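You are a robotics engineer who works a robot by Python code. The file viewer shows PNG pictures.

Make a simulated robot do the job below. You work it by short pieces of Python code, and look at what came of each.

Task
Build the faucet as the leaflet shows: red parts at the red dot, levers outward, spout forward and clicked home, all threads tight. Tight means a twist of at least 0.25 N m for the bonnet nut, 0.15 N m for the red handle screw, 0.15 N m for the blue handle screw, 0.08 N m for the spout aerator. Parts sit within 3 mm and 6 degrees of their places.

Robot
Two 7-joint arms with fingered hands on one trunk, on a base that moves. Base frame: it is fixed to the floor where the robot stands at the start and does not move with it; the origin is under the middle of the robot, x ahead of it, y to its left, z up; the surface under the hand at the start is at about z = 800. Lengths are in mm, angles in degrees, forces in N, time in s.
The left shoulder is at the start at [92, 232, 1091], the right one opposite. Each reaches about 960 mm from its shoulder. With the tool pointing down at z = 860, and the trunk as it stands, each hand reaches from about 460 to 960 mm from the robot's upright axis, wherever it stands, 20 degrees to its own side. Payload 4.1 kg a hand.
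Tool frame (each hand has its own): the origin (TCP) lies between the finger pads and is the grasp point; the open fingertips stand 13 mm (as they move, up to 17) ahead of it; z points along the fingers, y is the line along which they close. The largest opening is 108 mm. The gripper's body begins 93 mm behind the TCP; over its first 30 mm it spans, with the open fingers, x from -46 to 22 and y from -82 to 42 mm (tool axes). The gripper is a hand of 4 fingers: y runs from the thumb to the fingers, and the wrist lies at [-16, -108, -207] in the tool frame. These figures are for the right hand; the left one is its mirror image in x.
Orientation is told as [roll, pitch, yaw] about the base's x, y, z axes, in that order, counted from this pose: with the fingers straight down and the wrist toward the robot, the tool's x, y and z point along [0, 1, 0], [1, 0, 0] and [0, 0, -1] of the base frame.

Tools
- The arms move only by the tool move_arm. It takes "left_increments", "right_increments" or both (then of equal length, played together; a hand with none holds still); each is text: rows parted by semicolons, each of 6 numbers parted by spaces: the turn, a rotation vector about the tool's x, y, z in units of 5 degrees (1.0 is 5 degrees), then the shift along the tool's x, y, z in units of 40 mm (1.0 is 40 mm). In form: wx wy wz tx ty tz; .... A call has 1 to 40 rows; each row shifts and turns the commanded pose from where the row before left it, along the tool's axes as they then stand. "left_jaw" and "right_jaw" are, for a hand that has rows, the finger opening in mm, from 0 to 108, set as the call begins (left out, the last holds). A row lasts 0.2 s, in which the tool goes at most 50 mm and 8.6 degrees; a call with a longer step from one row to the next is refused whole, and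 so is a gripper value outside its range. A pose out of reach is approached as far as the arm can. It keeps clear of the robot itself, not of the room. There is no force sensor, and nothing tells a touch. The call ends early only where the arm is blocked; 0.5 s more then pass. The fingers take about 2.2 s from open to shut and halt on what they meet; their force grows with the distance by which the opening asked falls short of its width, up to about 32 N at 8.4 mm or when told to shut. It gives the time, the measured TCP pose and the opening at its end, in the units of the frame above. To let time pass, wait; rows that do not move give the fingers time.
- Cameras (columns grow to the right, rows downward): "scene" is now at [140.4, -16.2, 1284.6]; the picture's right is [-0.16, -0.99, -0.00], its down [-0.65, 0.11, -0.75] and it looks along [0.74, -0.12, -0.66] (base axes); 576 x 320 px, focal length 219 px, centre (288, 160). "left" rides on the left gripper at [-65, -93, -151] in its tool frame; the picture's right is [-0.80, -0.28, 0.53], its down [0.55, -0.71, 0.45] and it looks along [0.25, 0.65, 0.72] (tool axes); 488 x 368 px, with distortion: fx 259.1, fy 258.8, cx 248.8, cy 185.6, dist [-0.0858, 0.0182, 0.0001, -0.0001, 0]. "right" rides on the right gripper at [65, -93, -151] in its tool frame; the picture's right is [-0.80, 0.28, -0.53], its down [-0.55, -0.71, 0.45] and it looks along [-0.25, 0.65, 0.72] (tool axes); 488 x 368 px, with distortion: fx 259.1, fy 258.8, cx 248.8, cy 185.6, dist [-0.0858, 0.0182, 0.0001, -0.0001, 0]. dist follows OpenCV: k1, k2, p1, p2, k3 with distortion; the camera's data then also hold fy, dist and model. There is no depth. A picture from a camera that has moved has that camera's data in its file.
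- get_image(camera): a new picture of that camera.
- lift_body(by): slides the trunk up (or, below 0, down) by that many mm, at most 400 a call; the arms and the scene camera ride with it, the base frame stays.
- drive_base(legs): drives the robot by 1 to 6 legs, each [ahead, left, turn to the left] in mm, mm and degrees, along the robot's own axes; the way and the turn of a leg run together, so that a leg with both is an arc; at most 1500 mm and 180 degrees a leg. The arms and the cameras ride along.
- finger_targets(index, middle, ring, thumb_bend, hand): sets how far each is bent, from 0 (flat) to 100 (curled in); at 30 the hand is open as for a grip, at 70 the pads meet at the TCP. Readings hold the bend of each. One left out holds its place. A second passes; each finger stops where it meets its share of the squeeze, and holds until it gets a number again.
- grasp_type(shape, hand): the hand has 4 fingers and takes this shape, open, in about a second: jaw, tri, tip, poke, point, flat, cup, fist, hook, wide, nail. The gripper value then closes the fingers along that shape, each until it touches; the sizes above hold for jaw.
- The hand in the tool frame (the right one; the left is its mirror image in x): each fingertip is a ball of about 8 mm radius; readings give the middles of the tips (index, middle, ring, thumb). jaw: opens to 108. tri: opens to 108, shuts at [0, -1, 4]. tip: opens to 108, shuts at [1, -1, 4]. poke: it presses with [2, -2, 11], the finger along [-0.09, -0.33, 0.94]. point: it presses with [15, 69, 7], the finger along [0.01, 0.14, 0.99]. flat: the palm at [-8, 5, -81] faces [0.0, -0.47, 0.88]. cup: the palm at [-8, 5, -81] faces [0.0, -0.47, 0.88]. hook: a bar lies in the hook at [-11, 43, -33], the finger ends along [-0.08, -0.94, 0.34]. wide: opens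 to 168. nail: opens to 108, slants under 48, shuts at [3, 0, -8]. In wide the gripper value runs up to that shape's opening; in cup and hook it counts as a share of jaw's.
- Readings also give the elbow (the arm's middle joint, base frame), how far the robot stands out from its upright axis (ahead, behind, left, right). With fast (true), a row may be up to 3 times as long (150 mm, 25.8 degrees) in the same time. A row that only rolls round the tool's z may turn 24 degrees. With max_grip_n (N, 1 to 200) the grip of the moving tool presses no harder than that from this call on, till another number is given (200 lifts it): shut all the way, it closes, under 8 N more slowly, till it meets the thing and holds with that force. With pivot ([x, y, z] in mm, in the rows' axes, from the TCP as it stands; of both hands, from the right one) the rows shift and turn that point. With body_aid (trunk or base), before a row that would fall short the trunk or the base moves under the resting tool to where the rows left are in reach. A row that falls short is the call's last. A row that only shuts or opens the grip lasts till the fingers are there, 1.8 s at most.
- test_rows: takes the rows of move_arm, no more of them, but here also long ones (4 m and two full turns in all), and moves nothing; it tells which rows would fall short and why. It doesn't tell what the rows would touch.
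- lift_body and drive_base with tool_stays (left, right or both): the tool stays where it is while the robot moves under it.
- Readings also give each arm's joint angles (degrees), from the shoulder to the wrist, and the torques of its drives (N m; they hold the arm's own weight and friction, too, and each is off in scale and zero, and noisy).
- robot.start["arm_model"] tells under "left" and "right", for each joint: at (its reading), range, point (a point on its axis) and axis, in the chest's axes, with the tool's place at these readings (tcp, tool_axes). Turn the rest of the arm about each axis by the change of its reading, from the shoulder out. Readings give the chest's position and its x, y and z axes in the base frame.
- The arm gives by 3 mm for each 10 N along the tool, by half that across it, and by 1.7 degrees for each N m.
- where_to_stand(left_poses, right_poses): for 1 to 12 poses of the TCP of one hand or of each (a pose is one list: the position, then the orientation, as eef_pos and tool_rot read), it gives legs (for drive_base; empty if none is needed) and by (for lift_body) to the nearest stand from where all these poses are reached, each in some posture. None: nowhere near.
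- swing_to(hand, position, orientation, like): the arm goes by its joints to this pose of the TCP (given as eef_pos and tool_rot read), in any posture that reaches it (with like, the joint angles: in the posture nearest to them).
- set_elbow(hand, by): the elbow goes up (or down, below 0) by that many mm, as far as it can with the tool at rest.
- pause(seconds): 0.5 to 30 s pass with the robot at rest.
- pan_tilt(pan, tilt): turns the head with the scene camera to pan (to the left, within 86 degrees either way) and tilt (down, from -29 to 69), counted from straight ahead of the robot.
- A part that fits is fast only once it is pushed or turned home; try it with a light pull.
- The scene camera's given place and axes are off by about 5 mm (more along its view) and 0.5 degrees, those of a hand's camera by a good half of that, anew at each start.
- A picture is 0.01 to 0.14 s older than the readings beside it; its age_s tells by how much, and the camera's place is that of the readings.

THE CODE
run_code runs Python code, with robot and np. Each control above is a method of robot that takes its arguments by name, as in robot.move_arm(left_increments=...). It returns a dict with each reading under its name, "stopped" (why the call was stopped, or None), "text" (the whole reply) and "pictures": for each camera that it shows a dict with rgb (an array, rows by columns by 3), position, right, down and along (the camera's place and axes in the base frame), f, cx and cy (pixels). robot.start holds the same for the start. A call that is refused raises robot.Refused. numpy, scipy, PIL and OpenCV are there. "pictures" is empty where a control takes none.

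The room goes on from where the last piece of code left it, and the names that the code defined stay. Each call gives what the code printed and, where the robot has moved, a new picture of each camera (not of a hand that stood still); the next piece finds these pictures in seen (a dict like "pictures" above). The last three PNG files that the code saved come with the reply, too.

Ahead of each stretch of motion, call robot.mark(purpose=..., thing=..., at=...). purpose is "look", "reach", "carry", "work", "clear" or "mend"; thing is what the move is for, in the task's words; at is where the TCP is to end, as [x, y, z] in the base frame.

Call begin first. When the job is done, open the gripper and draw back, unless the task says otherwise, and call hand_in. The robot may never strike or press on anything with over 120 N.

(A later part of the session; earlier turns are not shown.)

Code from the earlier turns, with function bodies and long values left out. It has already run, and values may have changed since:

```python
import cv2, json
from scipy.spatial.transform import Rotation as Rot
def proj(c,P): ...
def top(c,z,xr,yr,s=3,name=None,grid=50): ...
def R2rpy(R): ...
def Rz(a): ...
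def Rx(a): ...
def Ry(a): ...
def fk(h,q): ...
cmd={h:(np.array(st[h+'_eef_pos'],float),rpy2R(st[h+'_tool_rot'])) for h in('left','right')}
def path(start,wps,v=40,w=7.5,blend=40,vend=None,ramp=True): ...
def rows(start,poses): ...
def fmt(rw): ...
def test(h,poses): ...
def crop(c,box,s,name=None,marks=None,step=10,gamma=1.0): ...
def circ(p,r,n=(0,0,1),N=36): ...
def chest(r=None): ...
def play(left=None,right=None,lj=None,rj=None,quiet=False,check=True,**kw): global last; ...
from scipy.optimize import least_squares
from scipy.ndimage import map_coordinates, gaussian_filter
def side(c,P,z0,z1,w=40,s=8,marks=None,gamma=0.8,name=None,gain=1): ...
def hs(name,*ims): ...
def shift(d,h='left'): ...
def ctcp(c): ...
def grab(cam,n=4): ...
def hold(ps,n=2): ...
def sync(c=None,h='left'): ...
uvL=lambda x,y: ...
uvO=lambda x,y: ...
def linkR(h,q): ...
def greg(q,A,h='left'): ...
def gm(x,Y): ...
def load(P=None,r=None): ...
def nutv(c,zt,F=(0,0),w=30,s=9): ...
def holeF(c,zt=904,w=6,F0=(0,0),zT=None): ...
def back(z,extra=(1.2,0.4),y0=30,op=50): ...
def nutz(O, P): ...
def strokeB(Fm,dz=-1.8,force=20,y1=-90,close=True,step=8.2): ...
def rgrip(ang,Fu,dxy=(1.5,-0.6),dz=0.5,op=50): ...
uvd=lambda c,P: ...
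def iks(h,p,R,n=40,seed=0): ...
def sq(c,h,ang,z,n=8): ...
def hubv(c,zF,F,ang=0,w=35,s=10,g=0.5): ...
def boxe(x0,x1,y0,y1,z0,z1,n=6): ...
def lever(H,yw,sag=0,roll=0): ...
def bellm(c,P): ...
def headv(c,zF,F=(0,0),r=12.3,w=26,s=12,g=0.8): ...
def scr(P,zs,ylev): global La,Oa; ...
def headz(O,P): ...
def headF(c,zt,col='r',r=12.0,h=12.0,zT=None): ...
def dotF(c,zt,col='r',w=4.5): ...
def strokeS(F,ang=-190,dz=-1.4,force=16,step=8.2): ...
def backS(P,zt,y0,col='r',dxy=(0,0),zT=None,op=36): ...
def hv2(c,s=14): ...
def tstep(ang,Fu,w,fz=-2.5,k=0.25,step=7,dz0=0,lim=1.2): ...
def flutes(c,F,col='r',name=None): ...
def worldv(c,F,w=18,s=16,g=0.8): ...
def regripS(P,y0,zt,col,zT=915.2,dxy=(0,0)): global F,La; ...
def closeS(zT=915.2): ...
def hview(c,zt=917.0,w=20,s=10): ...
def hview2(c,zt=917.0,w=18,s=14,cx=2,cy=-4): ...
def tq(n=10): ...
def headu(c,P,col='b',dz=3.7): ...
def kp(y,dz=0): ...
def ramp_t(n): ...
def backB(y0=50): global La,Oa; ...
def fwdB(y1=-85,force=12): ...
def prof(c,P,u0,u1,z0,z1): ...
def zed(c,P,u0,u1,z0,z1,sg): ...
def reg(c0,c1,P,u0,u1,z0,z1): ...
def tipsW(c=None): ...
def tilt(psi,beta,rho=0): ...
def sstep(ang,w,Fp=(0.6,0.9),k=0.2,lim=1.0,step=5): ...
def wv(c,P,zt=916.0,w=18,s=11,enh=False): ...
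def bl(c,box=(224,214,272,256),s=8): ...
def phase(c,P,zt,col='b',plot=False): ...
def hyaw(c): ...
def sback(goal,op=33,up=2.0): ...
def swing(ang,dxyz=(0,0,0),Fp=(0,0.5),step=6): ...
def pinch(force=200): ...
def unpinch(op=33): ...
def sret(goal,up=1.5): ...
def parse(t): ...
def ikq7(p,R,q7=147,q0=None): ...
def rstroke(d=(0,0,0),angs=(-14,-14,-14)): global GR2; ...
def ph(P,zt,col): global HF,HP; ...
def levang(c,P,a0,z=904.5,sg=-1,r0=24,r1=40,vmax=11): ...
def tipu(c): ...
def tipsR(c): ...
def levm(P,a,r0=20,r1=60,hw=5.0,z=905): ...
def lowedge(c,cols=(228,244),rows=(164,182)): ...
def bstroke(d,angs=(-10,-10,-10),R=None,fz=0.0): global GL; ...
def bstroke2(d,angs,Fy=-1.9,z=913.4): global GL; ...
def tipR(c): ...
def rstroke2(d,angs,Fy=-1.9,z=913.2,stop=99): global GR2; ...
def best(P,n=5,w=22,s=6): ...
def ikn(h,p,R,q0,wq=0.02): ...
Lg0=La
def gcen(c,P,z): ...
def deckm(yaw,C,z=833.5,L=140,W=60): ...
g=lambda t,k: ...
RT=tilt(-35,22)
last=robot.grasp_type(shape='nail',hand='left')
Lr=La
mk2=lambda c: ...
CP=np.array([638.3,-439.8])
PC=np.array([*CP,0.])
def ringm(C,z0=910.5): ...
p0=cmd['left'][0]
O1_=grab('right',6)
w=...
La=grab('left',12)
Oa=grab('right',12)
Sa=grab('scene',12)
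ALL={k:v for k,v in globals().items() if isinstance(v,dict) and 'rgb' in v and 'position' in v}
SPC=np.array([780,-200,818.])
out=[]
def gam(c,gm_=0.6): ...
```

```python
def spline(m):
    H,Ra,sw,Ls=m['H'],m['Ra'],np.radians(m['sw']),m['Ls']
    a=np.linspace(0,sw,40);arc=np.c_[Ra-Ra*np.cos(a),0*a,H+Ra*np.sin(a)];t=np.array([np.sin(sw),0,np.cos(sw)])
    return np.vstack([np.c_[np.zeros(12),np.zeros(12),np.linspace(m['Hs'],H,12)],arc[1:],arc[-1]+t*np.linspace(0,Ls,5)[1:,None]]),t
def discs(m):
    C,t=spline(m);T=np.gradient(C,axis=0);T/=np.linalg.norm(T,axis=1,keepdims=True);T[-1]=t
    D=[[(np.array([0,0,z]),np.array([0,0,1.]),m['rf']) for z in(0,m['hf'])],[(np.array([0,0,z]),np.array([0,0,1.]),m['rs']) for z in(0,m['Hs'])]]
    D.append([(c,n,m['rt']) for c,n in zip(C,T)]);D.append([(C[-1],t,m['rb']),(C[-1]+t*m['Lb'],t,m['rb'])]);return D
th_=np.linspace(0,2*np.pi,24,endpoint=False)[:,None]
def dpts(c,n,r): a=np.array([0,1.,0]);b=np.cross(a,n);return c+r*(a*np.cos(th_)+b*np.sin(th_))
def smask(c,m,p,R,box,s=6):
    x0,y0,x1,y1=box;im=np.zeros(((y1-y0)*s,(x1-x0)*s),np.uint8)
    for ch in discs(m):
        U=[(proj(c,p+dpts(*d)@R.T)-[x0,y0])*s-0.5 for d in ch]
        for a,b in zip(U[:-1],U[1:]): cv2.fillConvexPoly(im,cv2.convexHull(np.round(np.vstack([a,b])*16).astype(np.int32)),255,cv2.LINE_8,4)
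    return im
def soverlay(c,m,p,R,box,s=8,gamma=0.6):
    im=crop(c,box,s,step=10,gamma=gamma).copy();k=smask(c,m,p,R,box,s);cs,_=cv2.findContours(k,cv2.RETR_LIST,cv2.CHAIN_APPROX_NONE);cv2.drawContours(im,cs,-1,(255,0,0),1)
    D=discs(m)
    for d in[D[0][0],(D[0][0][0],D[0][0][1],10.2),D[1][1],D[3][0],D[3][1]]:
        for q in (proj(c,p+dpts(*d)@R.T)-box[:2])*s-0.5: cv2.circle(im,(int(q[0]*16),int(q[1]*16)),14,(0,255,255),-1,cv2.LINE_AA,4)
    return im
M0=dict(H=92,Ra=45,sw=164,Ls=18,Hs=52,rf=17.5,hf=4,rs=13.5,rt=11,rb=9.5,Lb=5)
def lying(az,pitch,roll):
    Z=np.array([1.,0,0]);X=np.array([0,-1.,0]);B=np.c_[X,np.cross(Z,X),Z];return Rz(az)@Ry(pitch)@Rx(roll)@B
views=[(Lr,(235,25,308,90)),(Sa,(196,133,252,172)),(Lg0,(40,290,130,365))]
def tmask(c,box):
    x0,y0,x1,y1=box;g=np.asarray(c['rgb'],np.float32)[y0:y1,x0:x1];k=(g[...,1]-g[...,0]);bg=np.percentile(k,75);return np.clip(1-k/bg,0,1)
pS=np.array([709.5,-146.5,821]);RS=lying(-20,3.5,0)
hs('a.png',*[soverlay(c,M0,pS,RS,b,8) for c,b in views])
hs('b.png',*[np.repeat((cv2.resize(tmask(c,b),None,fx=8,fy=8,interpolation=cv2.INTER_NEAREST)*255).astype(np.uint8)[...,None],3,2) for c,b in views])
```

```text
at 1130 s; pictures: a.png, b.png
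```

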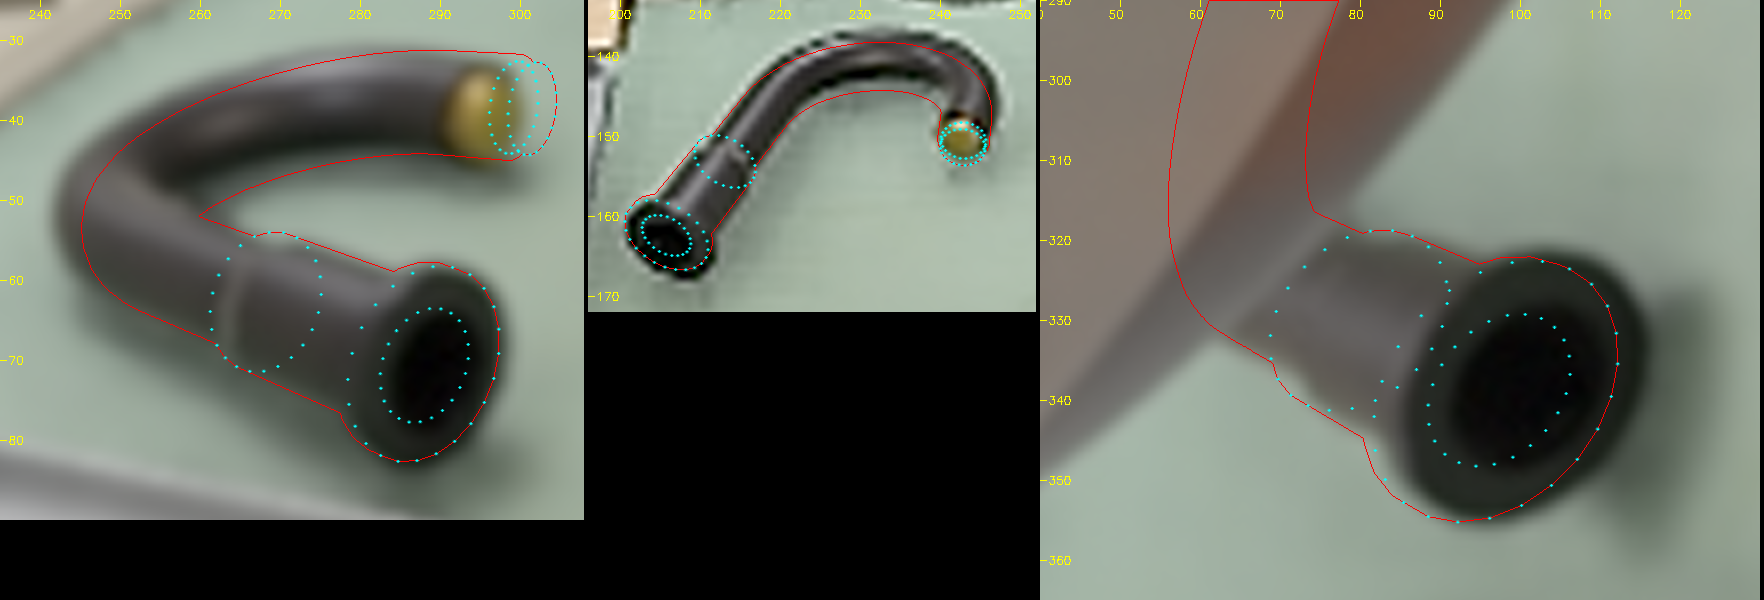

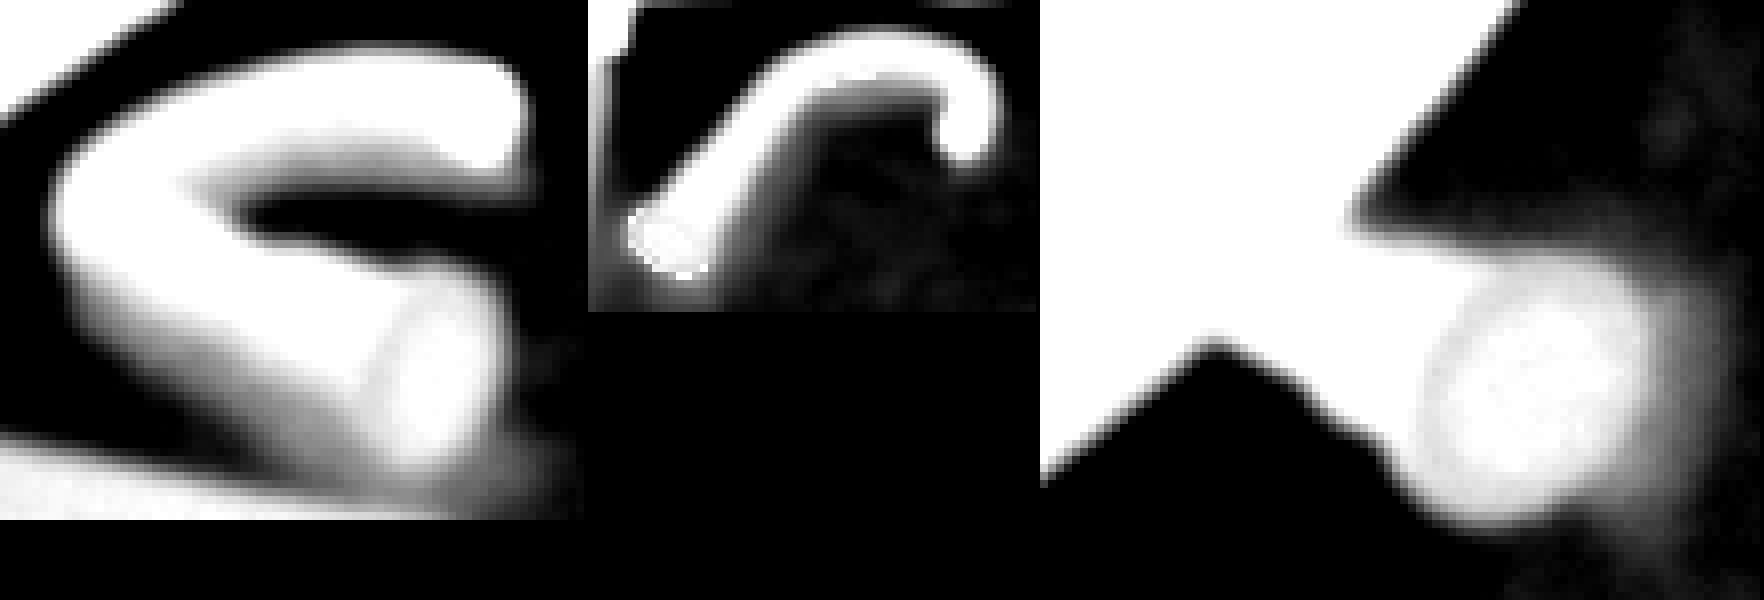

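```python
pS=np.array([709.0,-147,821]);RS=lying(-18,3.5,0)
RF=Rz(11.4-90);pF=np.array([638.7,-440,848.5])
Zg=86;bet=15
Rg=tilt(-108,bet);pg=pS+RS@[0,0,Zg]-Rg@[0,-1,3]
Rrel=RS.T@Rg;prel=RS.T@(pg-pS)
gf=(pF+RF@prel,RF@Rrel);print(pg,gf[0],R2rpy(gf[1]))
for nm,(p,R) in [('pick',(pg,Rg)),('final',gf),('hover',(gf[0]+[0,0,58],gf[1]))]:
    print(nm)
    for m,q,el in iks('left',p,R,n=24)[:5]: print('   ',round(m),q.round(),el.round())
s=cmd['left']
wps=[(np.array([700,-330,950.]),tilt(-60,20)),(pg+[0,0,50],Rg),(pg,Rg),(pg+[0,0,60],Rg),(np.array([700,-260,985.]),tilt(-92,-45)),(gf[0]+[0,0,58],gf[1]),gf]
r=robot.test_rows(left_increments=fmt(rows(s,wps)));print(r['text'])
```

```text
[ 791.07 -174.72  818.65] [ 636.02 -441.56  935.1 ] [ 78.5   0.  -78.6]
pick
final
    23 [ 41.  -0. -53. 107. -23. -68. -33.] [ 336. -122.  788.]
    3 [ 123.   13. -113.  108. -161.   72. -125.] [ 415. -189. 1272.]
hover
    26 [ 51.   3. -53. 110. -16. -76. -30.] [ 385. -117.  837.]
    7 [ 123.   21. -105.  109. -157.   70. -136.] [ 417. -142. 1292.]
left hand would fall short: row 2, 3, 4, 5 (row 2: the arm is stretched; short by 86.0 mm and 21.0 degrees; another posture of the arm reaches the last pose; with body_aid the robot looks for a place from which the rows are in reach)
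left fingertips at the last pose, as now bent (base frame): [[643.0, -478.0, 936.0], [586.0, -446.0, 956.0], [580.0, -444.0, 974.0], [626.0, -401.0, 940.0]]
at 1130 s; pictures: scene
```

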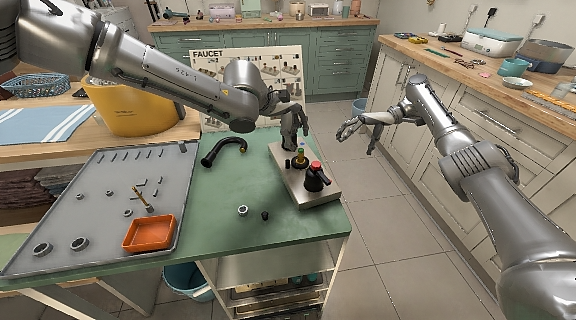

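```python
M0.update(H=95,Ra=46,sw=160,Ls=14)
def sgrasp(al,lam,m=M0,up=0):
    a=np.radians(al);C=np.array([m['Ra']*(1-np.cos(a)),0,m['H']+m['Ra']*np.sin(a)]);y=np.array([-np.cos(a),0,np.sin(a)]);z=np.array([0,1.,0])
    R=np.c_[np.cross(y,z),y,z];R=Rx(-lam)@R      # hand leans toward +Zs
    return C-R@[0,-0.5,3+up],R
print(sgrasp(45,15)[1][:,2])
for al in(30,45,60,75,90):
  for lam in(15,):
    pr,Rr_=sgrasp(al,lam);gp=(pS+RS@pr,RS@Rr_);gf=(pF+RF@pr,RF@Rr_)
    scr=(circ([545,-458.8,917.5],13)-gf[0])@gf[1]
    print('al',al,'lam',lam,'pick',gp[0].round(),R2rpy(gp[1]).round(),'final',gf[0].round(),'screw in tool',scr.min(0).round(),scr.max(0).round(),'wrist',(gf[0]+gf[1]@[16,-108,-207]).round())
    for nm,(p,R) in [('pick',gp),('final',gf)]:
        for m_,q,el in iks('left',p,R,n=14)[:3]: print('   ',nm,round(m_),q.round(),el.round())
```

```text
[ 0.    0.97 -0.26]
al 30 lam 15 pick [ 820. -189.  817.] [16.  9. 43.] final [ 637. -446.  968.] screw in tool [ 58. -42. -89.] [ 73. -20. -64.] wrist [ 441. -573.  956.]
    final 6 [ 128.  -17. -129.   82.   86. -108. -151.] [ 339. -351. 1197.]
    final 1 [ 52. -22. -43.  82.  98. 111. -71.] [ 326. -266.  849.]
    final 1 [  55.  -22.  -50.   57.  -68. -113.  134.] [ 331. -274.  862.]
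al 45 lam 15 pick [ 827. -199.  816.] [13. 13. 29.] final [ 639. -453.  977.] screw in tool [ 58. -58. -87.] [ 77. -39. -62.] wrist [ 433. -561.  946.]
    pick 26 [ 83.   8. -60.  28.  46. -87.  58.] [ 467. -144. 1031.]
    pick 12 [  83.   -6.   57.   33.  116.   84. -160.] [ 455. -184. 1021.]
    final 5 [ 130.  -18. -132.   85.   80. -108. -162.] [ 333. -355. 1202.]
    final 5 [ 51. -18. -47.  85.  98. 106. -84.] [ 334. -248.  843.]
    final 4 [  54.  -19.  -53.   61.  -71. -107.  120.] [ 337. -257.  853.]
al 60 lam 15 pick [ 831. -211.  815.] [ 9. 16. 13.] final [ 640. -463.  985.] screw in tool [ 53. -73. -85.] [ 76. -58. -60.] wrist [ 427. -547.  940.]
    pick 36 [ 84.  16. -73.  39.  64. -79.  51.] [ 475. -102. 1048.]
    pick 30 [ 79.   9. -46.  33.  39. -85.  43.] [ 467. -131. 1016.]
    pick 14 [ 83.  -2.  -2.  16.  -3. -80.  31.] [ 456. -187. 1034.]
    final 8 [ 51. -15. -50.  89. 100.  99. -97.] [ 341. -230.  837.]
    final 7 [  54.  -16.  -56.   65.  -72. -101.  107.] [ 348. -237.  850.]
al 75 lam 15 pick [ 832. -223.  815.] [ 5. 18. -2.] final [ 643. -474.  989.] screw in tool [ 44. -86. -84.] [ 70. -77. -59.] wrist [ 422. -531.  938.]
    pick 39 [ 86.  18. -77.  41.  75. -72.  38.] [ 477.  -88. 1061.]
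    pick 33 [ 79.  11. -44.  35.  45. -81.  29.] [ 468. -118. 1016.]
    pick 14 [ 84.  -2.  13.  16.  -8. -77.  14.] [ 458. -184. 1041.]
    final 11 [ 55. -12. -60.  70. -69. -96.  94.] [ 361. -216.  850.]
    final 9 [  48.  -14.  -49.   93.  101.   89. -111.] [ 335. -218.  823.]
    final 7 [ 129.  -16. -124.   71. -128.  108.  -30.] [ 337. -350. 1205.]
al 90 lam 15 pick [ 830. -235.  815.] [  0.  19. -18.] final [ 645. -486.  991.] screw in tool [ 33. -98. -83.] [ 59. -91. -58.] wrist [ 419. -515.  940.]
    pick 36 [ 85.  18. -73.  38.  81. -69.  19.] [ 477.  -91. 1059.]
    pick 31 [ 80.  11. -44.  33.  55. -77.  14.] [ 470. -115. 1025.]
    pick 19 [ 82.   2. -10.  21.  23. -79.   3.] [ 463. -163. 1033.]
    final 15 [ 56.  -8. -63.  74. -66. -90.  81.] [ 374. -197.  853.]
    final 9 [ 129.  -14. -122.   76. -137.  105.  -42.] [ 343. -341. 1214.]
    final 9 [  44.  -14.  -47.   97.  103.   76. -126.] [ 318. -214.  806.]
at 1130 s; pictures: none, as the robot has not moved
```

```python
def bestik(p,R,n=12,h='left'):
    s=[(round(m),q.round().astype(int).tolist(),el.round().astype(int).tolist()) for m,q,el in iks(h,p,R,n=n)]
    return s[:3]
for al in(30,60,90):
  pr,Rr_=sgrasp(al,15)
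  for sw,dy,dx in[(-25,0,0),(-50,0,0),(0,200,0),(0,300,0)]:
    RFs=Rz(sw)@RF;gf=(pF+RFs@pr+[dx,dy,20],RFs@Rr_)
    print('al',al,'sw',sw,'dy',dy,bestik(*gf))
```

```text
al 30 sw -25 dy 0 [(13, [47, -10, -55, 86, -61, -95, 124], [339, -193, 814]), (8, [125, 0, -125, 106, 53, -107, -145], [393, -264, 1243])]
al 30 sw -50 dy 0 [(30, [54, 12, -67, 105, -38, -85, 134], [402, -63, 853]), (19, [41, 4, -39, 119, 145, 74, -81], [345, -94, 791]), (14, [115, 16, -127, 115, 12, -101, -153], [446, -149, 1226])]
al 30 sw 0 dy 200 [(15, [34, -8, -37, 95, -80, -95, 113], [296, -160, 766]), (8, [133, 3, -139, 119, 78, -101, -130], [371, -256, 1291])]
al 30 sw 0 dy 300 [(22, [28, -1, -29, 107, -76, -87, 108], [275, -106, 741]), (2, [129, 15, -145, 129, 66, -105, -124], [404, -170, 1301])]
al 60 sw -25 dy 0 [(19, [47, -4, -58, 90, -65, -81, 102], [354, -153, 812]), (10, [133, -5, -137, 109, 44, -104, -161], [354, -300, 1265])]
al 60 sw -50 dy 0 [(19, [31, -4, -43, 103, -55, -41, 89], [280, -131, 748]), (15, [35, 4, -34, 119, 149, 49, -110], [318, -83, 768]), (6, [123, 11, -141, 114, 1, -102, -164], [420, -191, 1260])]
al 60 sw 0 dy 200 [(23, [34, 0, -42, 100, -79, -83, 90], [305, -111, 761]), (1, [135, -1, -146, 122, 66, -105, -150], [357, -278, 1289])]
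al 60 sw 0 dy 300 [(30, [27, 7, -34, 111, -74, -74, 88], [275, -50, 739])]
al 90 sw -25 dy 0 [(18, [39, -5, -50, 94, -68, -54, 73], [319, -150, 780])]
al 90 sw -50 dy 0 [(40, [53, 22, -65, 104, -55, -46, 100], [406, -1, 868]), (29, [36, 6, -47, 104, -49, -29, 71], [321, -72, 770]), (16, [27, -7, -39, 107, -30, -23, 37], [257, -146, 739])]
al 90 sw 0 dy 200 [(31, [36, 8, -47, 106, -69, -72, 66], [323, -59, 771]), (8, [134, -1, -137, 108, -135, 107, -16], [360, -277, 1286])]
al 90 sw 0 dy 300 [(28, [28, 16, -37, 116, -65, -63, 64], [281, 3, 750]), (1, [13, -21, 1, 130, 161, 26, 171], [172, -207, 726])]
at 1130 s; pictures: none, as the robot has not moved
```

```python
def armclr(q,h='left',dz=0):
    c,A=chest();P=c+fk(h,q)[2]@A.T+[0,0,dz];S=np.vstack([P[0]+(P[3]-P[0])*t for t in np.linspace(.4,1,6)]+[P[3]+(P[5]-P[3])*t for t in np.linspace(0,1,14)])
    B=[([408,-528,700],[1100,400,808]),([440,-100,800],[515,0,833]),([517,-487,830],[573,-431,917]),([480,-478,895],[545,-452,905]),([550,-22,800],[561,-10,900])]
    return min(np.linalg.norm(np.maximum(np.maximum(np.array(a)-S,S-np.array(b)),0),axis=1).min() for a,b in B)-60
def scan(p,R,h='left',dz=0,zs=range(780,1300,50),seeds=None):
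    c,A=chest();c=c+[0,0,dz];pc=A.T@(np.array(p)-c);Rc=A.T@R;rg=np.array(robot.start['arm_model'][h]['range']);out=[]
    seeds=seeds or [[60,10,-65,100,-60,-60,90],[100,20,-100,100,60,-60,30],[100,20,-100,100,-100,60,-120],[110,10,-120,110,20,-100,-150],[60,10,-65,100,120,60,-90]]
    for z in zs:
        got=[]
        for q0 in seeds:
            def f(q):
                a,B,P,_=fk(h,q);return np.r_[a-pc,Rot.from_matrix(Rc.T@B).as_rotvec()*300,0.2*((c+A@P[3])[2]-z-dz)]
            o=least_squares(f,np.array(q0,float),max_nfev=40);q=o.x.copy();q[[4,6]]=(q[[4,6]]+180)%360-180
            m=np.minimum(q-rg[:,0],rg[:,1]-q).min()
            if np.linalg.norm(o.fun)<1 and m>4 and not any(abs(q-g_).max()<10 for g_ in got):
                got.append(q);out.append((z+dz,int(m),int(armclr(q,h,dz)),q.round().astype(int).tolist()))
    return out
def sgrasp(al,lam,bet=0,m=M0,up=0):
    a=np.radians(al);C=np.array([m['Ra']*(1-np.cos(a)),0,m['H']+m['Ra']*np.sin(a)]);y=np.array([-np.cos(a),0,np.sin(a)]);z=np.array([0,1.,0])
    R=np.c_[np.cross(y,z),y,z]@Ry(-bet);R=Rx(-lam)@R
    return C-R@[0,-0.5,3+up],R
for al,lam,bet,sw in[(60,15,0,0),(60,15,0,-35),(90,10,30,0),(75,15,20,0),(110,5,30,0)]:
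    pr,Rr_=sgrasp(al,lam,bet);gp=(pS+RS@pr,RS@Rr_);RFs=Rz(sw)@RF;gf=(pF+RFs@pr,RFs@Rr_)
    print((al,lam,bet,sw),'pick',R2rpy(gp[1]).round(),'wrist',(gp[0]+gp[1]@[16,-108,-207]).round(),bestik(*gp,n=8)[:1],'final wrist',(gf[0]+gf[1]@[16,-108,-207]).round())
    for r_ in scan(*gf,zs=range(800,1300,70)): print('     ',r_)
```

```text
(60, 15, 0, 0) pick [ 9. 16. 13.] wrist [ 790. -239. 1044.] [(36, [84, 16, -73, 39, 64, -79, 51], [475, -102, 1048])] final wrist [ 427. -547.  940.]
      (870, 7, 8, [59, -12, -63, 66, -62, -108, 109])
      (870, 6, 7, [58, -10, -56, 89, 109, 109, -95])
(60, 15, 0, -35) pick [ 9. 16. 13.] wrist [ 790. -239. 1044.] [(36, [84, 16, -73, 39, 64, -79, 51], [475, -102, 1048])] final wrist [ 404. -406.  940.]
      (800, 25, -10, [44, 3, -60, 96, -61, -72, 107])
      (800, 27, -11, [43, 4, -48, 116, 129, 73, -96])
      (870, 28, -14, [57, 11, -73, 98, -50, -87, 117])
      (870, 28, -14, [56, 12, -59, 115, 135, 87, -85])
      (940, 18, 35, [69, 15, -86, 99, -39, -97, 127])
      (940, 18, 35, [67, 16, -68, 114, 142, 97, -75])
      (1010, 10, 35, [80, 16, -97, 101, -28, -105, 139])
      (1010, 10, 35, [79, 17, -78, 113, 150, 104, -64])
      (1080, 4, 35, [92, 16, -109, 104, -16, -110, 152])
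(90, 10, 30, 0) pick [-30.  14. -18.] wrist [ 805. -101. 1007.] [(40, [75, 24, -51, 42, 88, -65, 19], [469, -25, 1017])] final wrist [ 438. -406.  914.]
      (800, 26, -20, [44, 3, -56, 88, -75, -55, 98])
      (800, 27, -21, [43, 5, -49, 110, 121, 56, -108])
      (870, 34, -14, [57, 11, -72, 89, -63, -71, 105])
      (870, 34, -14, [56, 12, -61, 110, 126, 72, -98])
      (940, 31, 2, [69, 15, -86, 91, -52, -84, 113])
      (940, 31, 2, [68, 16, -72, 109, 132, 83, -89])
      (1010, 21, 2, [81, 16, -99, 92, -41, -94, 123])
      (1010, 21, 2, [79, 17, -82, 108, 139, 93, -80])
      (1080, 12, 2, [92, 15, -112, 94, -28, -102, 134])
      (1080, 13, 2, [91, 16, -93, 106, 148, 102, -69])
      (1150, 6, 2, [105, 10, -126, 97, -12, -108, 150])
(75, 15, 20, 0) pick [-15.  18.  -2.] wrist [ 792. -151. 1035.] [(46, [78, 25, -60, 50, 75, -69, 42], [471, -27, 1029])] final wrist [ 421. -462.  916.]
      (800, 17, -8, [44, -5, -56, 81, -78, -73, 103])
      (800, 19, -10, [44, -3, -51, 105, 109, 75, -100])
      (870, 23, 0, [59, 3, -73, 83, -60, -91, 110])
      (870, 23, -7, [58, 4, -63, 104, 120, 92, -92])
      (940, 11, 0, [71, 7, -87, 85, -44, -104, 119])
      (940, 11, 0, [70, 8, -72, 103, 130, 104, -84])
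      (1220, 7, 0, [132, -16, -131, 84, -136, 104, -8])
(110, 5, 30, 0) pick [-33.   8. -38.] wrist [835. -97. 993.] [] final wrist [ 447. -390.  942.]
      (800, 26, -18, [44, 3, -53, 92, -63, -43, 70])
      (800, 21, -19, [43, 4, -41, 110, 142, 44, -141])
      (870, 35, -14, [57, 13, -68, 93, -56, -58, 82])
      (870, 23, -14, [55, 13, -54, 110, 140, 58, -123])
      (940, 40, 19, [68, 17, -81, 94, -49, -69, 92])
      (940, 21, 19, [67, 18, -65, 110, 142, 68, -111])
      (1010, 37, 19, [79, 19, -94, 95, -41, -78, 103])
      (1010, 17, 19, [78, 20, -76, 110, 146, 77, -100])
      (1080, 29, 19, [91, 19, -107, 97, -33, -85, 114])
      (1080, 12, 19, [89, 20, -87, 109, 151, 85, -89])
      (1150, 22, 19, [103, 16, -120, 98, -22, -92, 127])
      (1150, 4, 19, [101, 17, -99, 107, 159, 92, -76])
      (1220, 10, 19, [118, 8, -136, 101, -7, -97, 146])
at 1130 s; pictures: none, as the robot has not moved
```

```python
Zg=82
for bet in(0,-8):
    Rg=tilt(72,bet);pg=pS+RS@[0,0,Zg]-Rg@[0,-0.5,3];print(pg,bestik(pg,Rg,n=10),bestik(pg+[0,0,110],Rg,n=10))
Rg=tilt(72,0);pg=pS+RS@[0,0,Zg]-Rg@[0,-0.5,3]
Rrel=RS.T@Rg;prel=RS.T@(pg-pS);RFs=Rz(185);gf=(pF+[0,0,18]+RFs@prel,RFs@Rrel);print(gf[0],R2rpy(gf[1]))
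for r_ in scan(*gf,zs=range(870,1200,70)): print('     ',r_)
s=cmd['left']
wps=[(np.array([665,-390,950.]),tilt(-20,18)),(pg+[0,0,50],Rg),(pg,Rg),(pg+[-10,-5,60],Rg),(np.array([705,-280,985.]),tilt(35,50)),(gf[0]+[0,0,40],gf[1]),gf]
r=robot.test_rows(left_increments=fmt(rows(s,wps)));print(r['text'])
```

```text
[ 787.   -171.82  818.99] [(28, [96, 21, -104, 37, -97, 87, -73], [477, -88, 1120]), (23, [93, 24, -100, 64, 78, -92, 131], [478, -61, 1109]), (10, [68, -7, 0, 42, -32, -105, 86], [426, -189, 935])] [(23, [106, 24, -108, 38, -89, 92, -78], [466, -88, 1189]), (16, [101, 28, -97, 65, 82, -99, 126], [470, -57, 1170]), (8, [79, -10, 20, 40, -49, -107, 76], [437, -220, 1002])]
[ 787.39 -171.95  818.96] [(18, [92, 17, -98, 49, 80, -97, 118], [477, -103, 1088]), (17, [89, 13, -74, 20, -126, 98, -89], [474, -127, 1076]), (16, [94, 12, -102, 18, -98, 93, -88], [473, -137, 1088])] [(17, [103, 16, -108, 19, -89, 98, -92], [468, -134, 1155]), (15, [103, 20, -103, 50, 90, -100, 114], [470, -107, 1165]), (12, [92, -11, 60, 19, -82, -100, 77], [444, -228, 1073])]
[ 638.94 -436.97  948.32] [-93.5   0.    5. ]
      (940, 23, 35, [61, 37, -77, 97, -50, -29, -148])
      (1010, 39, 51, [73, 39, -92, 97, -53, -37, -132])
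      (1010, 5, 51, [71, 40, -74, 111, 158, 37, 12])
      (1080, 38, 51, [85, 38, -108, 97, -53, -47, -119])
      (1080, 12, 51, [83, 40, -90, 112, 151, 46, 30])
      (1150, 21, 51, [98, 33, -126, 97, -49, -58, -107])
      (1150, 15, 51, [97, 36, -107, 113, 148, 57, 46])
every row is in reach
left fingertips at the last pose, as now bent (base frame): [[676.0, -433.0, 949.0], [628.0, -386.0, 936.0], [625.0, -378.0, 918.0], [597.0, -438.0, 945.0]]
at 1130 s; pictures: scene
```

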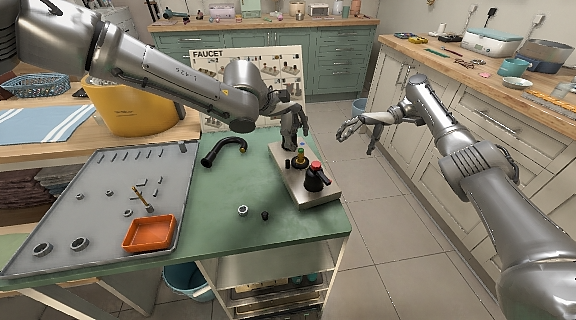

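```python
Rg=tilt(72,-6);pg=pS+RS@[0,0,Zg]-Rg@[0,-0.5,3]
robot.mark(purpose='reach',thing='spout',at=pg.round().tolist())
sync(La);full=path(cmd['left'],[(np.array([665,-385,950.]),tilt(-15,16)),(np.array([760,-215,915.]),tilt(55,-3)),(pg+[0,0,45],Rg)],v=40,blend=40);test('left',full);print(len(full))
play(left=full,lj=80);print(last['left_elbow'])
last=robot.grasp_type(shape='tri',hand='left');print(last['left_fingertips'])
La=grab('left',12);Ls1=La
hs('a.png',soverlay(La,M0,pS,RS,(150,100,488,368),4))
```

```text
every row is in reach
left fingertips at the last pose, as now bent (base frame): [[800.0, -134.0, 865.0], [782.0, -173.0, 918.0], [766.0, -171.0, 928.0], [772.0, -208.0, 867.0]]
17
left t 1133.6 pos [ 786.6 -172.   864.9] rot [5.9, 0.1, 71.7] err [-0.69 -0.09  0.92] [-0.13 -0.06 -0.3 ] open 79.0 q [ 107   18 -123   57  105  -84  121] 
[463.8, -120.9, 1177.9]
[[-9.5, 60.6, 4.1], [8.1, 57.8, 4.3], [26.5, -7.6, -60.1], [7.0, -61.1, 1.3]]
at 1135 s; pictures: scene, left, a.png
```

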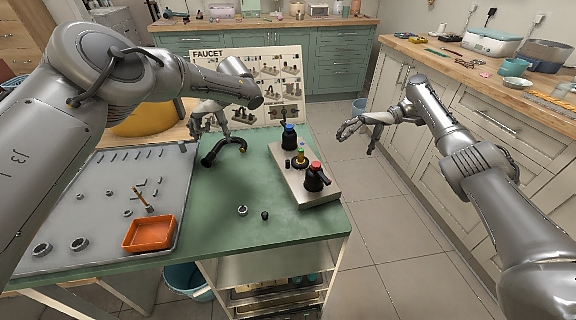

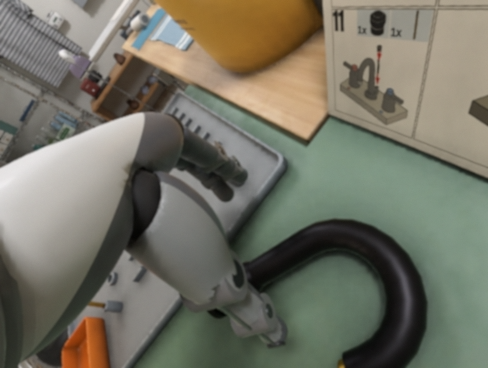

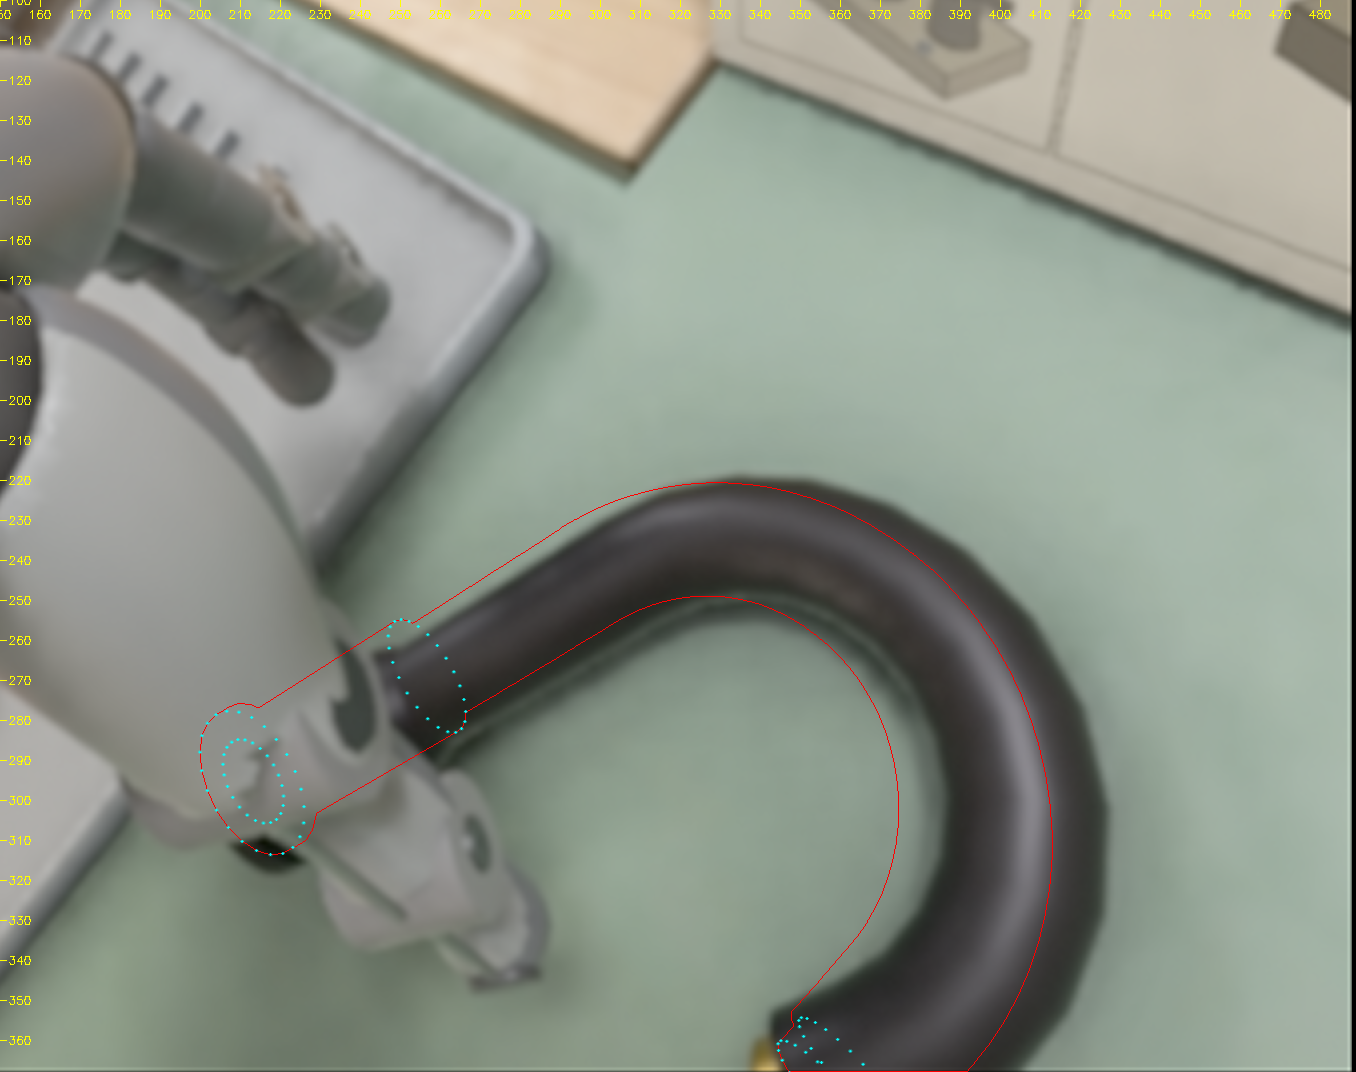

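```python
Sa=grab('scene',16)
def tm2(c,box,thr=None):
    x0,y0,x1,y1=box;g=np.asarray(c['rgb'],np.float32)[y0:y1,x0:x1];k=(g[...,1]-g[...,0])/(g[...,1]+12);bg=np.percentile(k,75);return np.clip((0.8*bg-k)/(0.6*bg),0,1)
def wpoly(box,poly):
    im=np.zeros((box[3]-box[1],box[2]-box[0]),np.uint8);cv2.fillPoly(im,[np.array(poly,np.int32)-box[:2]],1);return im.astype(np.float32)
V=[(Ls1,(200,205,440,368),[(246,256),(300,212),(436,208),(438,367),(325,367),(300,300),(268,289),(252,278)]),
   (Lr,(235,25,308,90),[(238,50),(262,30),(306,26),(307,86),(280,86),(238,72)]),
   (Sa,(196,133,252,172),[(200,158),(222,135),(250,135),(250,170),(200,170)])]
TM=[tm2(c,b) for c,b,_ in V];WM=[wpoly(b,p) for c,b,p in V]
names=['H','Ra','sw','Ls','Hs','rf','rs','rt','rb','Lb']
def unpack(x):
    m=dict(M0);m.update(dict(zip(names,x[:10])));return m,x[10:13],lying(*x[13:16]),x[16:].reshape(-1,2)
def shifted(c,o): d=dict(c);d['cx']=c['cx']+o[0];d['cy']=c['cy']+o[1];return d
x0=np.r_[[M0[k] for k in names],pS,-18,3.5,0,np.zeros(6)];x0[:4]=[102,48,160,10]
def res(x,sig):
    m,p,R,O=unpack(x);r=[]
    for (c,b,_),T,W,o,wt in zip(V,TM,WM,O,(0.5,1,1)):
        k=smask(shifted(c,o),m,p,R,b,5);k=cv2.resize(k,None,fx=.2,fy=.2,interpolation=cv2.INTER_AREA)/255.
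        r.append((gaussian_filter((gaussian_filter(k,0.8)-T)*W,sig)*wt)[::1+(wt<1),::1+(wt<1)].ravel())
    C,t=spline(m);zc=(p+C@R.T)[:,2]
    r.append(np.r_[O.ravel()*[1,1,.5,.5,.5,.5]*0.8,(p[2]-m['rf']-803)*1,(zc.min()-m['rt']-803)*1,(zc[-1]-m['rt']-803)*0.5,(m['Lb']-6)*0.3,(m['Ls']-10)*0.05])
    return np.concatenate(r)
x=x0.copy()
for sig in(3,1.5,0.7,0.7):
    for it in range(4):
        r0=res(x,sig);st=np.r_[.6,.5,1,.6,1,.4,.3,.3,.3,.6,.5,.5,.5,.3,.3,.4,[.3]*6];J=np.array([(res(x+e,sig)-res(x-e,sig))/2 for e in np.diag(st)]).T
        x=x+st*np.clip(np.linalg.solve(J.T@J+0.003*np.eye(len(x)),-J.T@r0),-8,8)
    print(sig,round(float((res(x,sig)**2).sum()),1),x.round(1))
M1,pS1,RS1,O_=unpack(x)
hs('a.png',soverlay(shifted(Ls1,O_[0]),M1,pS1,RS1,(190,205,440,368),3),soverlay(shifted(Lr,O_[1]),M1,pS1,RS1,V[1][1],7),soverlay(shifted(Sa,O_[2]),M1,pS1,RS1,V[2][1],9))
```

```text
3 19.5 [  96.8   45.4  179.6    8.7   44.9   13.6   11.7    9.7    9.9    6.   712.1 -152.9  817.   -17.3    0.4    2.3   -0.2   -0.1   -0.2   -0.1   -1.
    0.7]
1.5 41.1 [  99.8   45.3  184.8    7.8   46.6   13.8   11.8    9.7    8.2    5.8  710.6 -150.9  817.5  -18.2    0.9    2.2   -0.3   -0.    -0.3   -0.3   -0.7
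    0.6]
0.7 70.4 [  98.3   45.4  188.8    6.6   42.3   14.    12.1    9.7    6.4    5.5  711.6 -151.7  817.5  -17.9    0.7    2.3   -0.4    0.    -0.2   -0.1   -0.8
    0.7]
0.7 70.6 [  97.8   45.4  189.2    6.3   42.5   14.    12.     9.7    6.4    5.4  711.9 -152.1  817.3  -17.8    0.7    2.2   -0.5   -0.2   -0.2   -0.2   -0.8
    0.7]
at 1135 s; pictures: a.png
```

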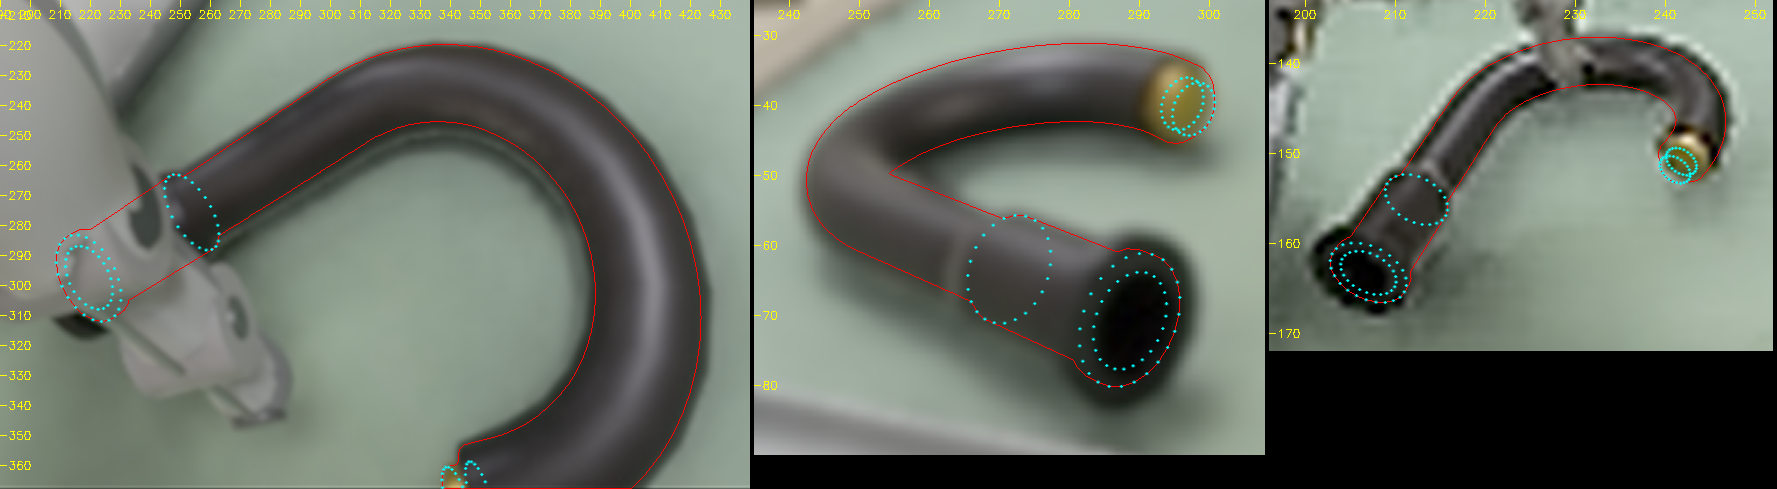

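```python
def tm3(c,box):
    x0,y0,x1,y1=box;g=np.asarray(c['rgb'],np.float32)[y0:y1,x0:x1];bg=np.percentile(g[...,1],70);k=np.clip((0.62*bg-g[...,1])/(0.36*bg),0,1);return np.maximum(k,tm2(c,box)*(g[...,1]>0.33*bg))
TM=[tm3(c,b) for c,b,_ in V]
V[0]=(Ls1,V[0][1],V[0][2]);WM[0]=np.maximum(WM[0],wpoly(V[0][1],[(209,313),(216,310),(226,315),(226,324),(206,324)]))
_res=res
def res2(x,sig): return np.r_[_res(x,sig),(x[2]-180)*3,(x[5]-17.5)*1.5]
x[:10]=[102,45,180,9,50,17.5,12.5,10.5,9,6];x[10:16]=[709,-149,820.5,-18,3,0];x[16:]=0
for sig in(2,1,0.7):
    for it in range(4):
        r0=res2(x,sig);J=np.array([(res2(x+e,sig)-res2(x-e,sig))/2 for e in np.diag(st)]).T
        x=x+st*np.clip(np.linalg.solve(J.T@J+0.003*np.eye(len(x)),-J.T@r0),-8,8)
    print(sig,round(float((res2(x,sig)**2).sum()),1),x.round(1))
M1,pS1,RS1,O_=unpack(x)
hs('a.png',soverlay(shifted(Ls1,O_[0]),M1,pS1,RS1,(190,205,440,368),3),soverlay(shifted(Lr,O_[1]),M1,pS1,RS1,V[1][1],7),soverlay(shifted(Sa,O_[2]),M1,pS1,RS1,V[2][1],9))
print(pS1+RS1@[0,0,82],ctcp(Ls1)[0],cmd['left'][0])
```

```text
2 56.6 [ 105.4   43.9  180.     9.    44.    18.1   17.1   12.3    9.     6.   706.6 -148.9  820.3  -20.1    1.7    0.7    0.7    0.5   -1.2    3.3   -0.6
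    1.1]
1 90.0 [ 104.5   43.8  180.     9.3   39.6   18.4   17.4   12.4    8.7    5.7  707.5 -149.1  820.5  -20.3    1.8    0.6    0.8    0.5   -1.1    3.4   -0.7
    1.1]
0.7 106.1 [ 104.1   43.9  180.     9.    39.    18.6   17.2   12.4    8.7    5.6  708.1 -149.   820.5  -20.4    1.7    0.8    0.7    0.8   -1.     3.4   -0.6
    1.1]
[ 784.96 -177.58  818.04] [ 786.82 -173.17  863.62] [ 787.29 -171.91  863.98]
at 1135 s; pictures: a.png
```

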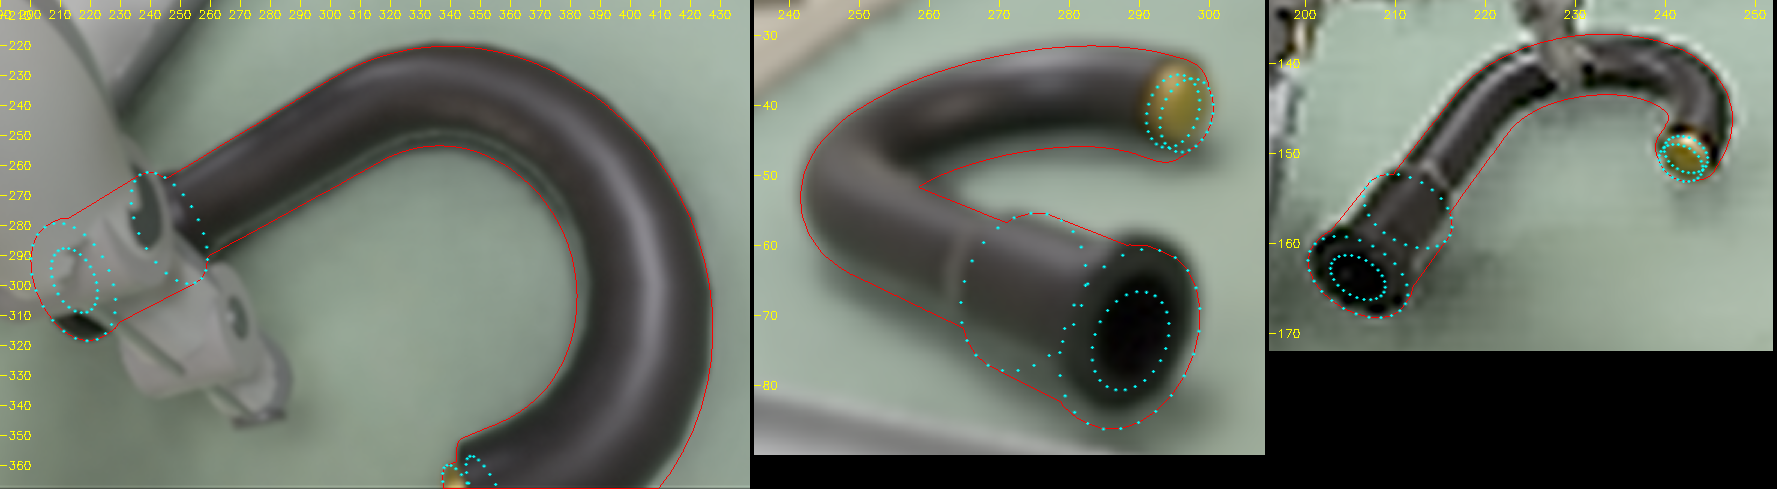

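```python
M1=dict(H=103,Ra=45,sw=180,Ls=9,Hs=49,rf=17.5,hf=4,rs=13,rt=11,rb=9,Lb=6);pS=np.array([708.3,-149.2,820.5]);RS=lying(-19,2.6,0.5)
Zg=85;Rg=tilt(71,-6);pg=pS+RS@[0,0,Zg]-Rg@[0,-0.5,3.5];print(pg)
im0=soverlay(Ls1,M1,pS,RS,(190,205,440,368),3)
e=(ctcp(Ls1)[0]-cmd['left'][0])*[1,1,0]
play(left=hold(path(cmd['left'],[(pg-e+[0,0,8],Rg)],v=7),2),lj=42,max_grip_n=200);print(last['left_fingertips'])
La=grab('left',12);Ls2=La;TL=tipsW(La);print(TL,ctcp(La)[0])
hs('a.png',im0,soverlay(La,M1,pS,RS,(190,170,440,368),4))
```

```text
[ 789.1  -176.49  820.12]
left t 1136.6 pos [ 790.5 -173.6  831.1] rot [6.1, -0.1, 71.0] err [0.93 1.63 2.98] [0.13 0.06 0.  ] open 40.9 q [ 104   16 -125   55  105  -82  121] 
[[-8.4, 28.0, 4.3], [10.1, 28.1, 4.2], [26.7, -7.2, -58.7], [1.9, -29.2, 2.8]]
[[ 807.18 -150.5   823.84]
 [ 789.82 -144.45  825.9 ]
 [ 769.09 -174.6   890.24]
 [ 779.1  -201.34  826.47]] [ 790.63 -174.43  829.03]
at 1137 s; pictures: scene, left, a.png
```

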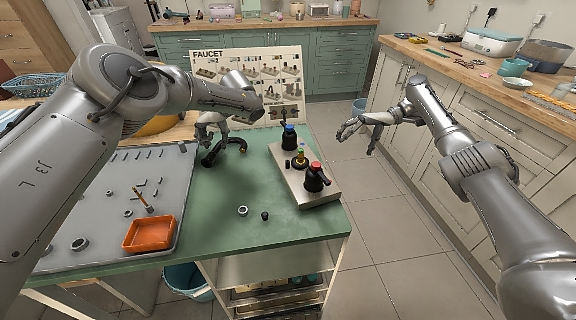

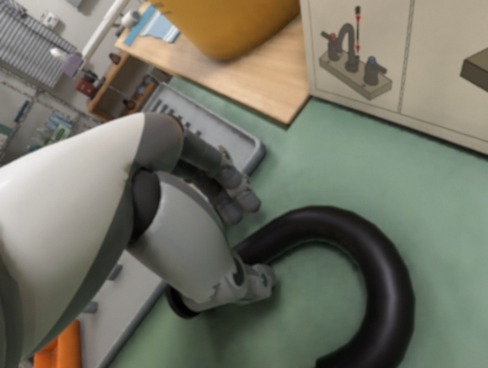

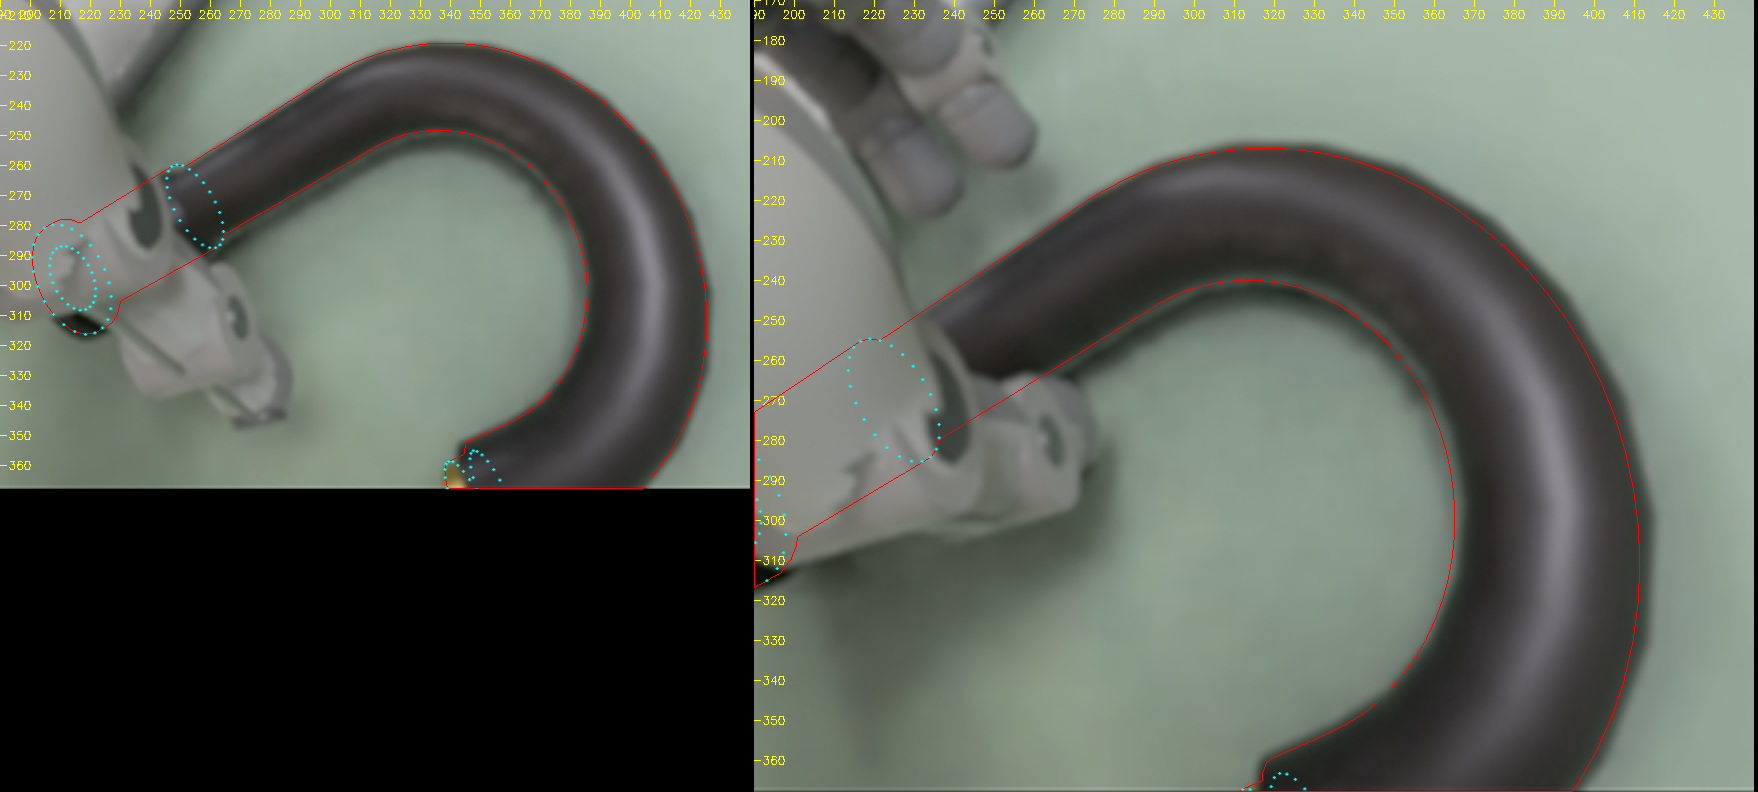

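```python
play(left=hold(path(cmd['left'],[shift((-1.4,-2.0,-11.3))],v=5),1));print(load())
La=grab('left',8);print(ctcp(La)[0]);Ls3=La
play(left=hold([cmd['left']],1),lj=0,max_grip_n=200);print(load(),last['left_fingertips'],last['left_bend'])
La=grab('left',10);Ls4=La;print(ctcp(La)[0])
hs('a.png',soverlay(Ls3,M1,pS,RS,(170,170,420,368),3),soverlay(La,M1,pS,RS,(170,170,420,368),3))
```

```text
left t 1137.9 pos [ 788.1 -177.3  817.7] rot [6.1, -0.1, 71.0] err [-0.07 -0.07  0.88] [0.13 0.06 0.  ] open 40.9 q [ 103   15 -125   54  104  -82  122] 
[-0.07 -0.4   0.96 -0.06  0.   -0.  ]
[ 789.3  -176.33  817.29]
left t 1140.6 pos [ 789.2 -176.7  819.1] rot [6.1, -0.1, 71.0] err [1.03 0.53 2.28] [0.13 0.06 0.  ] open 16.1 q [ 103   15 -125   54  104  -82  122] 
[ 0.17 -0.21  2.28  0.12  0.04  0.04] [[-11.1, 14.2, 3.6], [8.2, 16.1, 3.4], [26.5, -5.4, -70.1], [-0.5, -17.6, 3.1]] [65.0, 64.0, 100.0, 62.0]
[ 789.76 -179.02  817.81]
at 1141 s; pictures: scene, left, a.png
```

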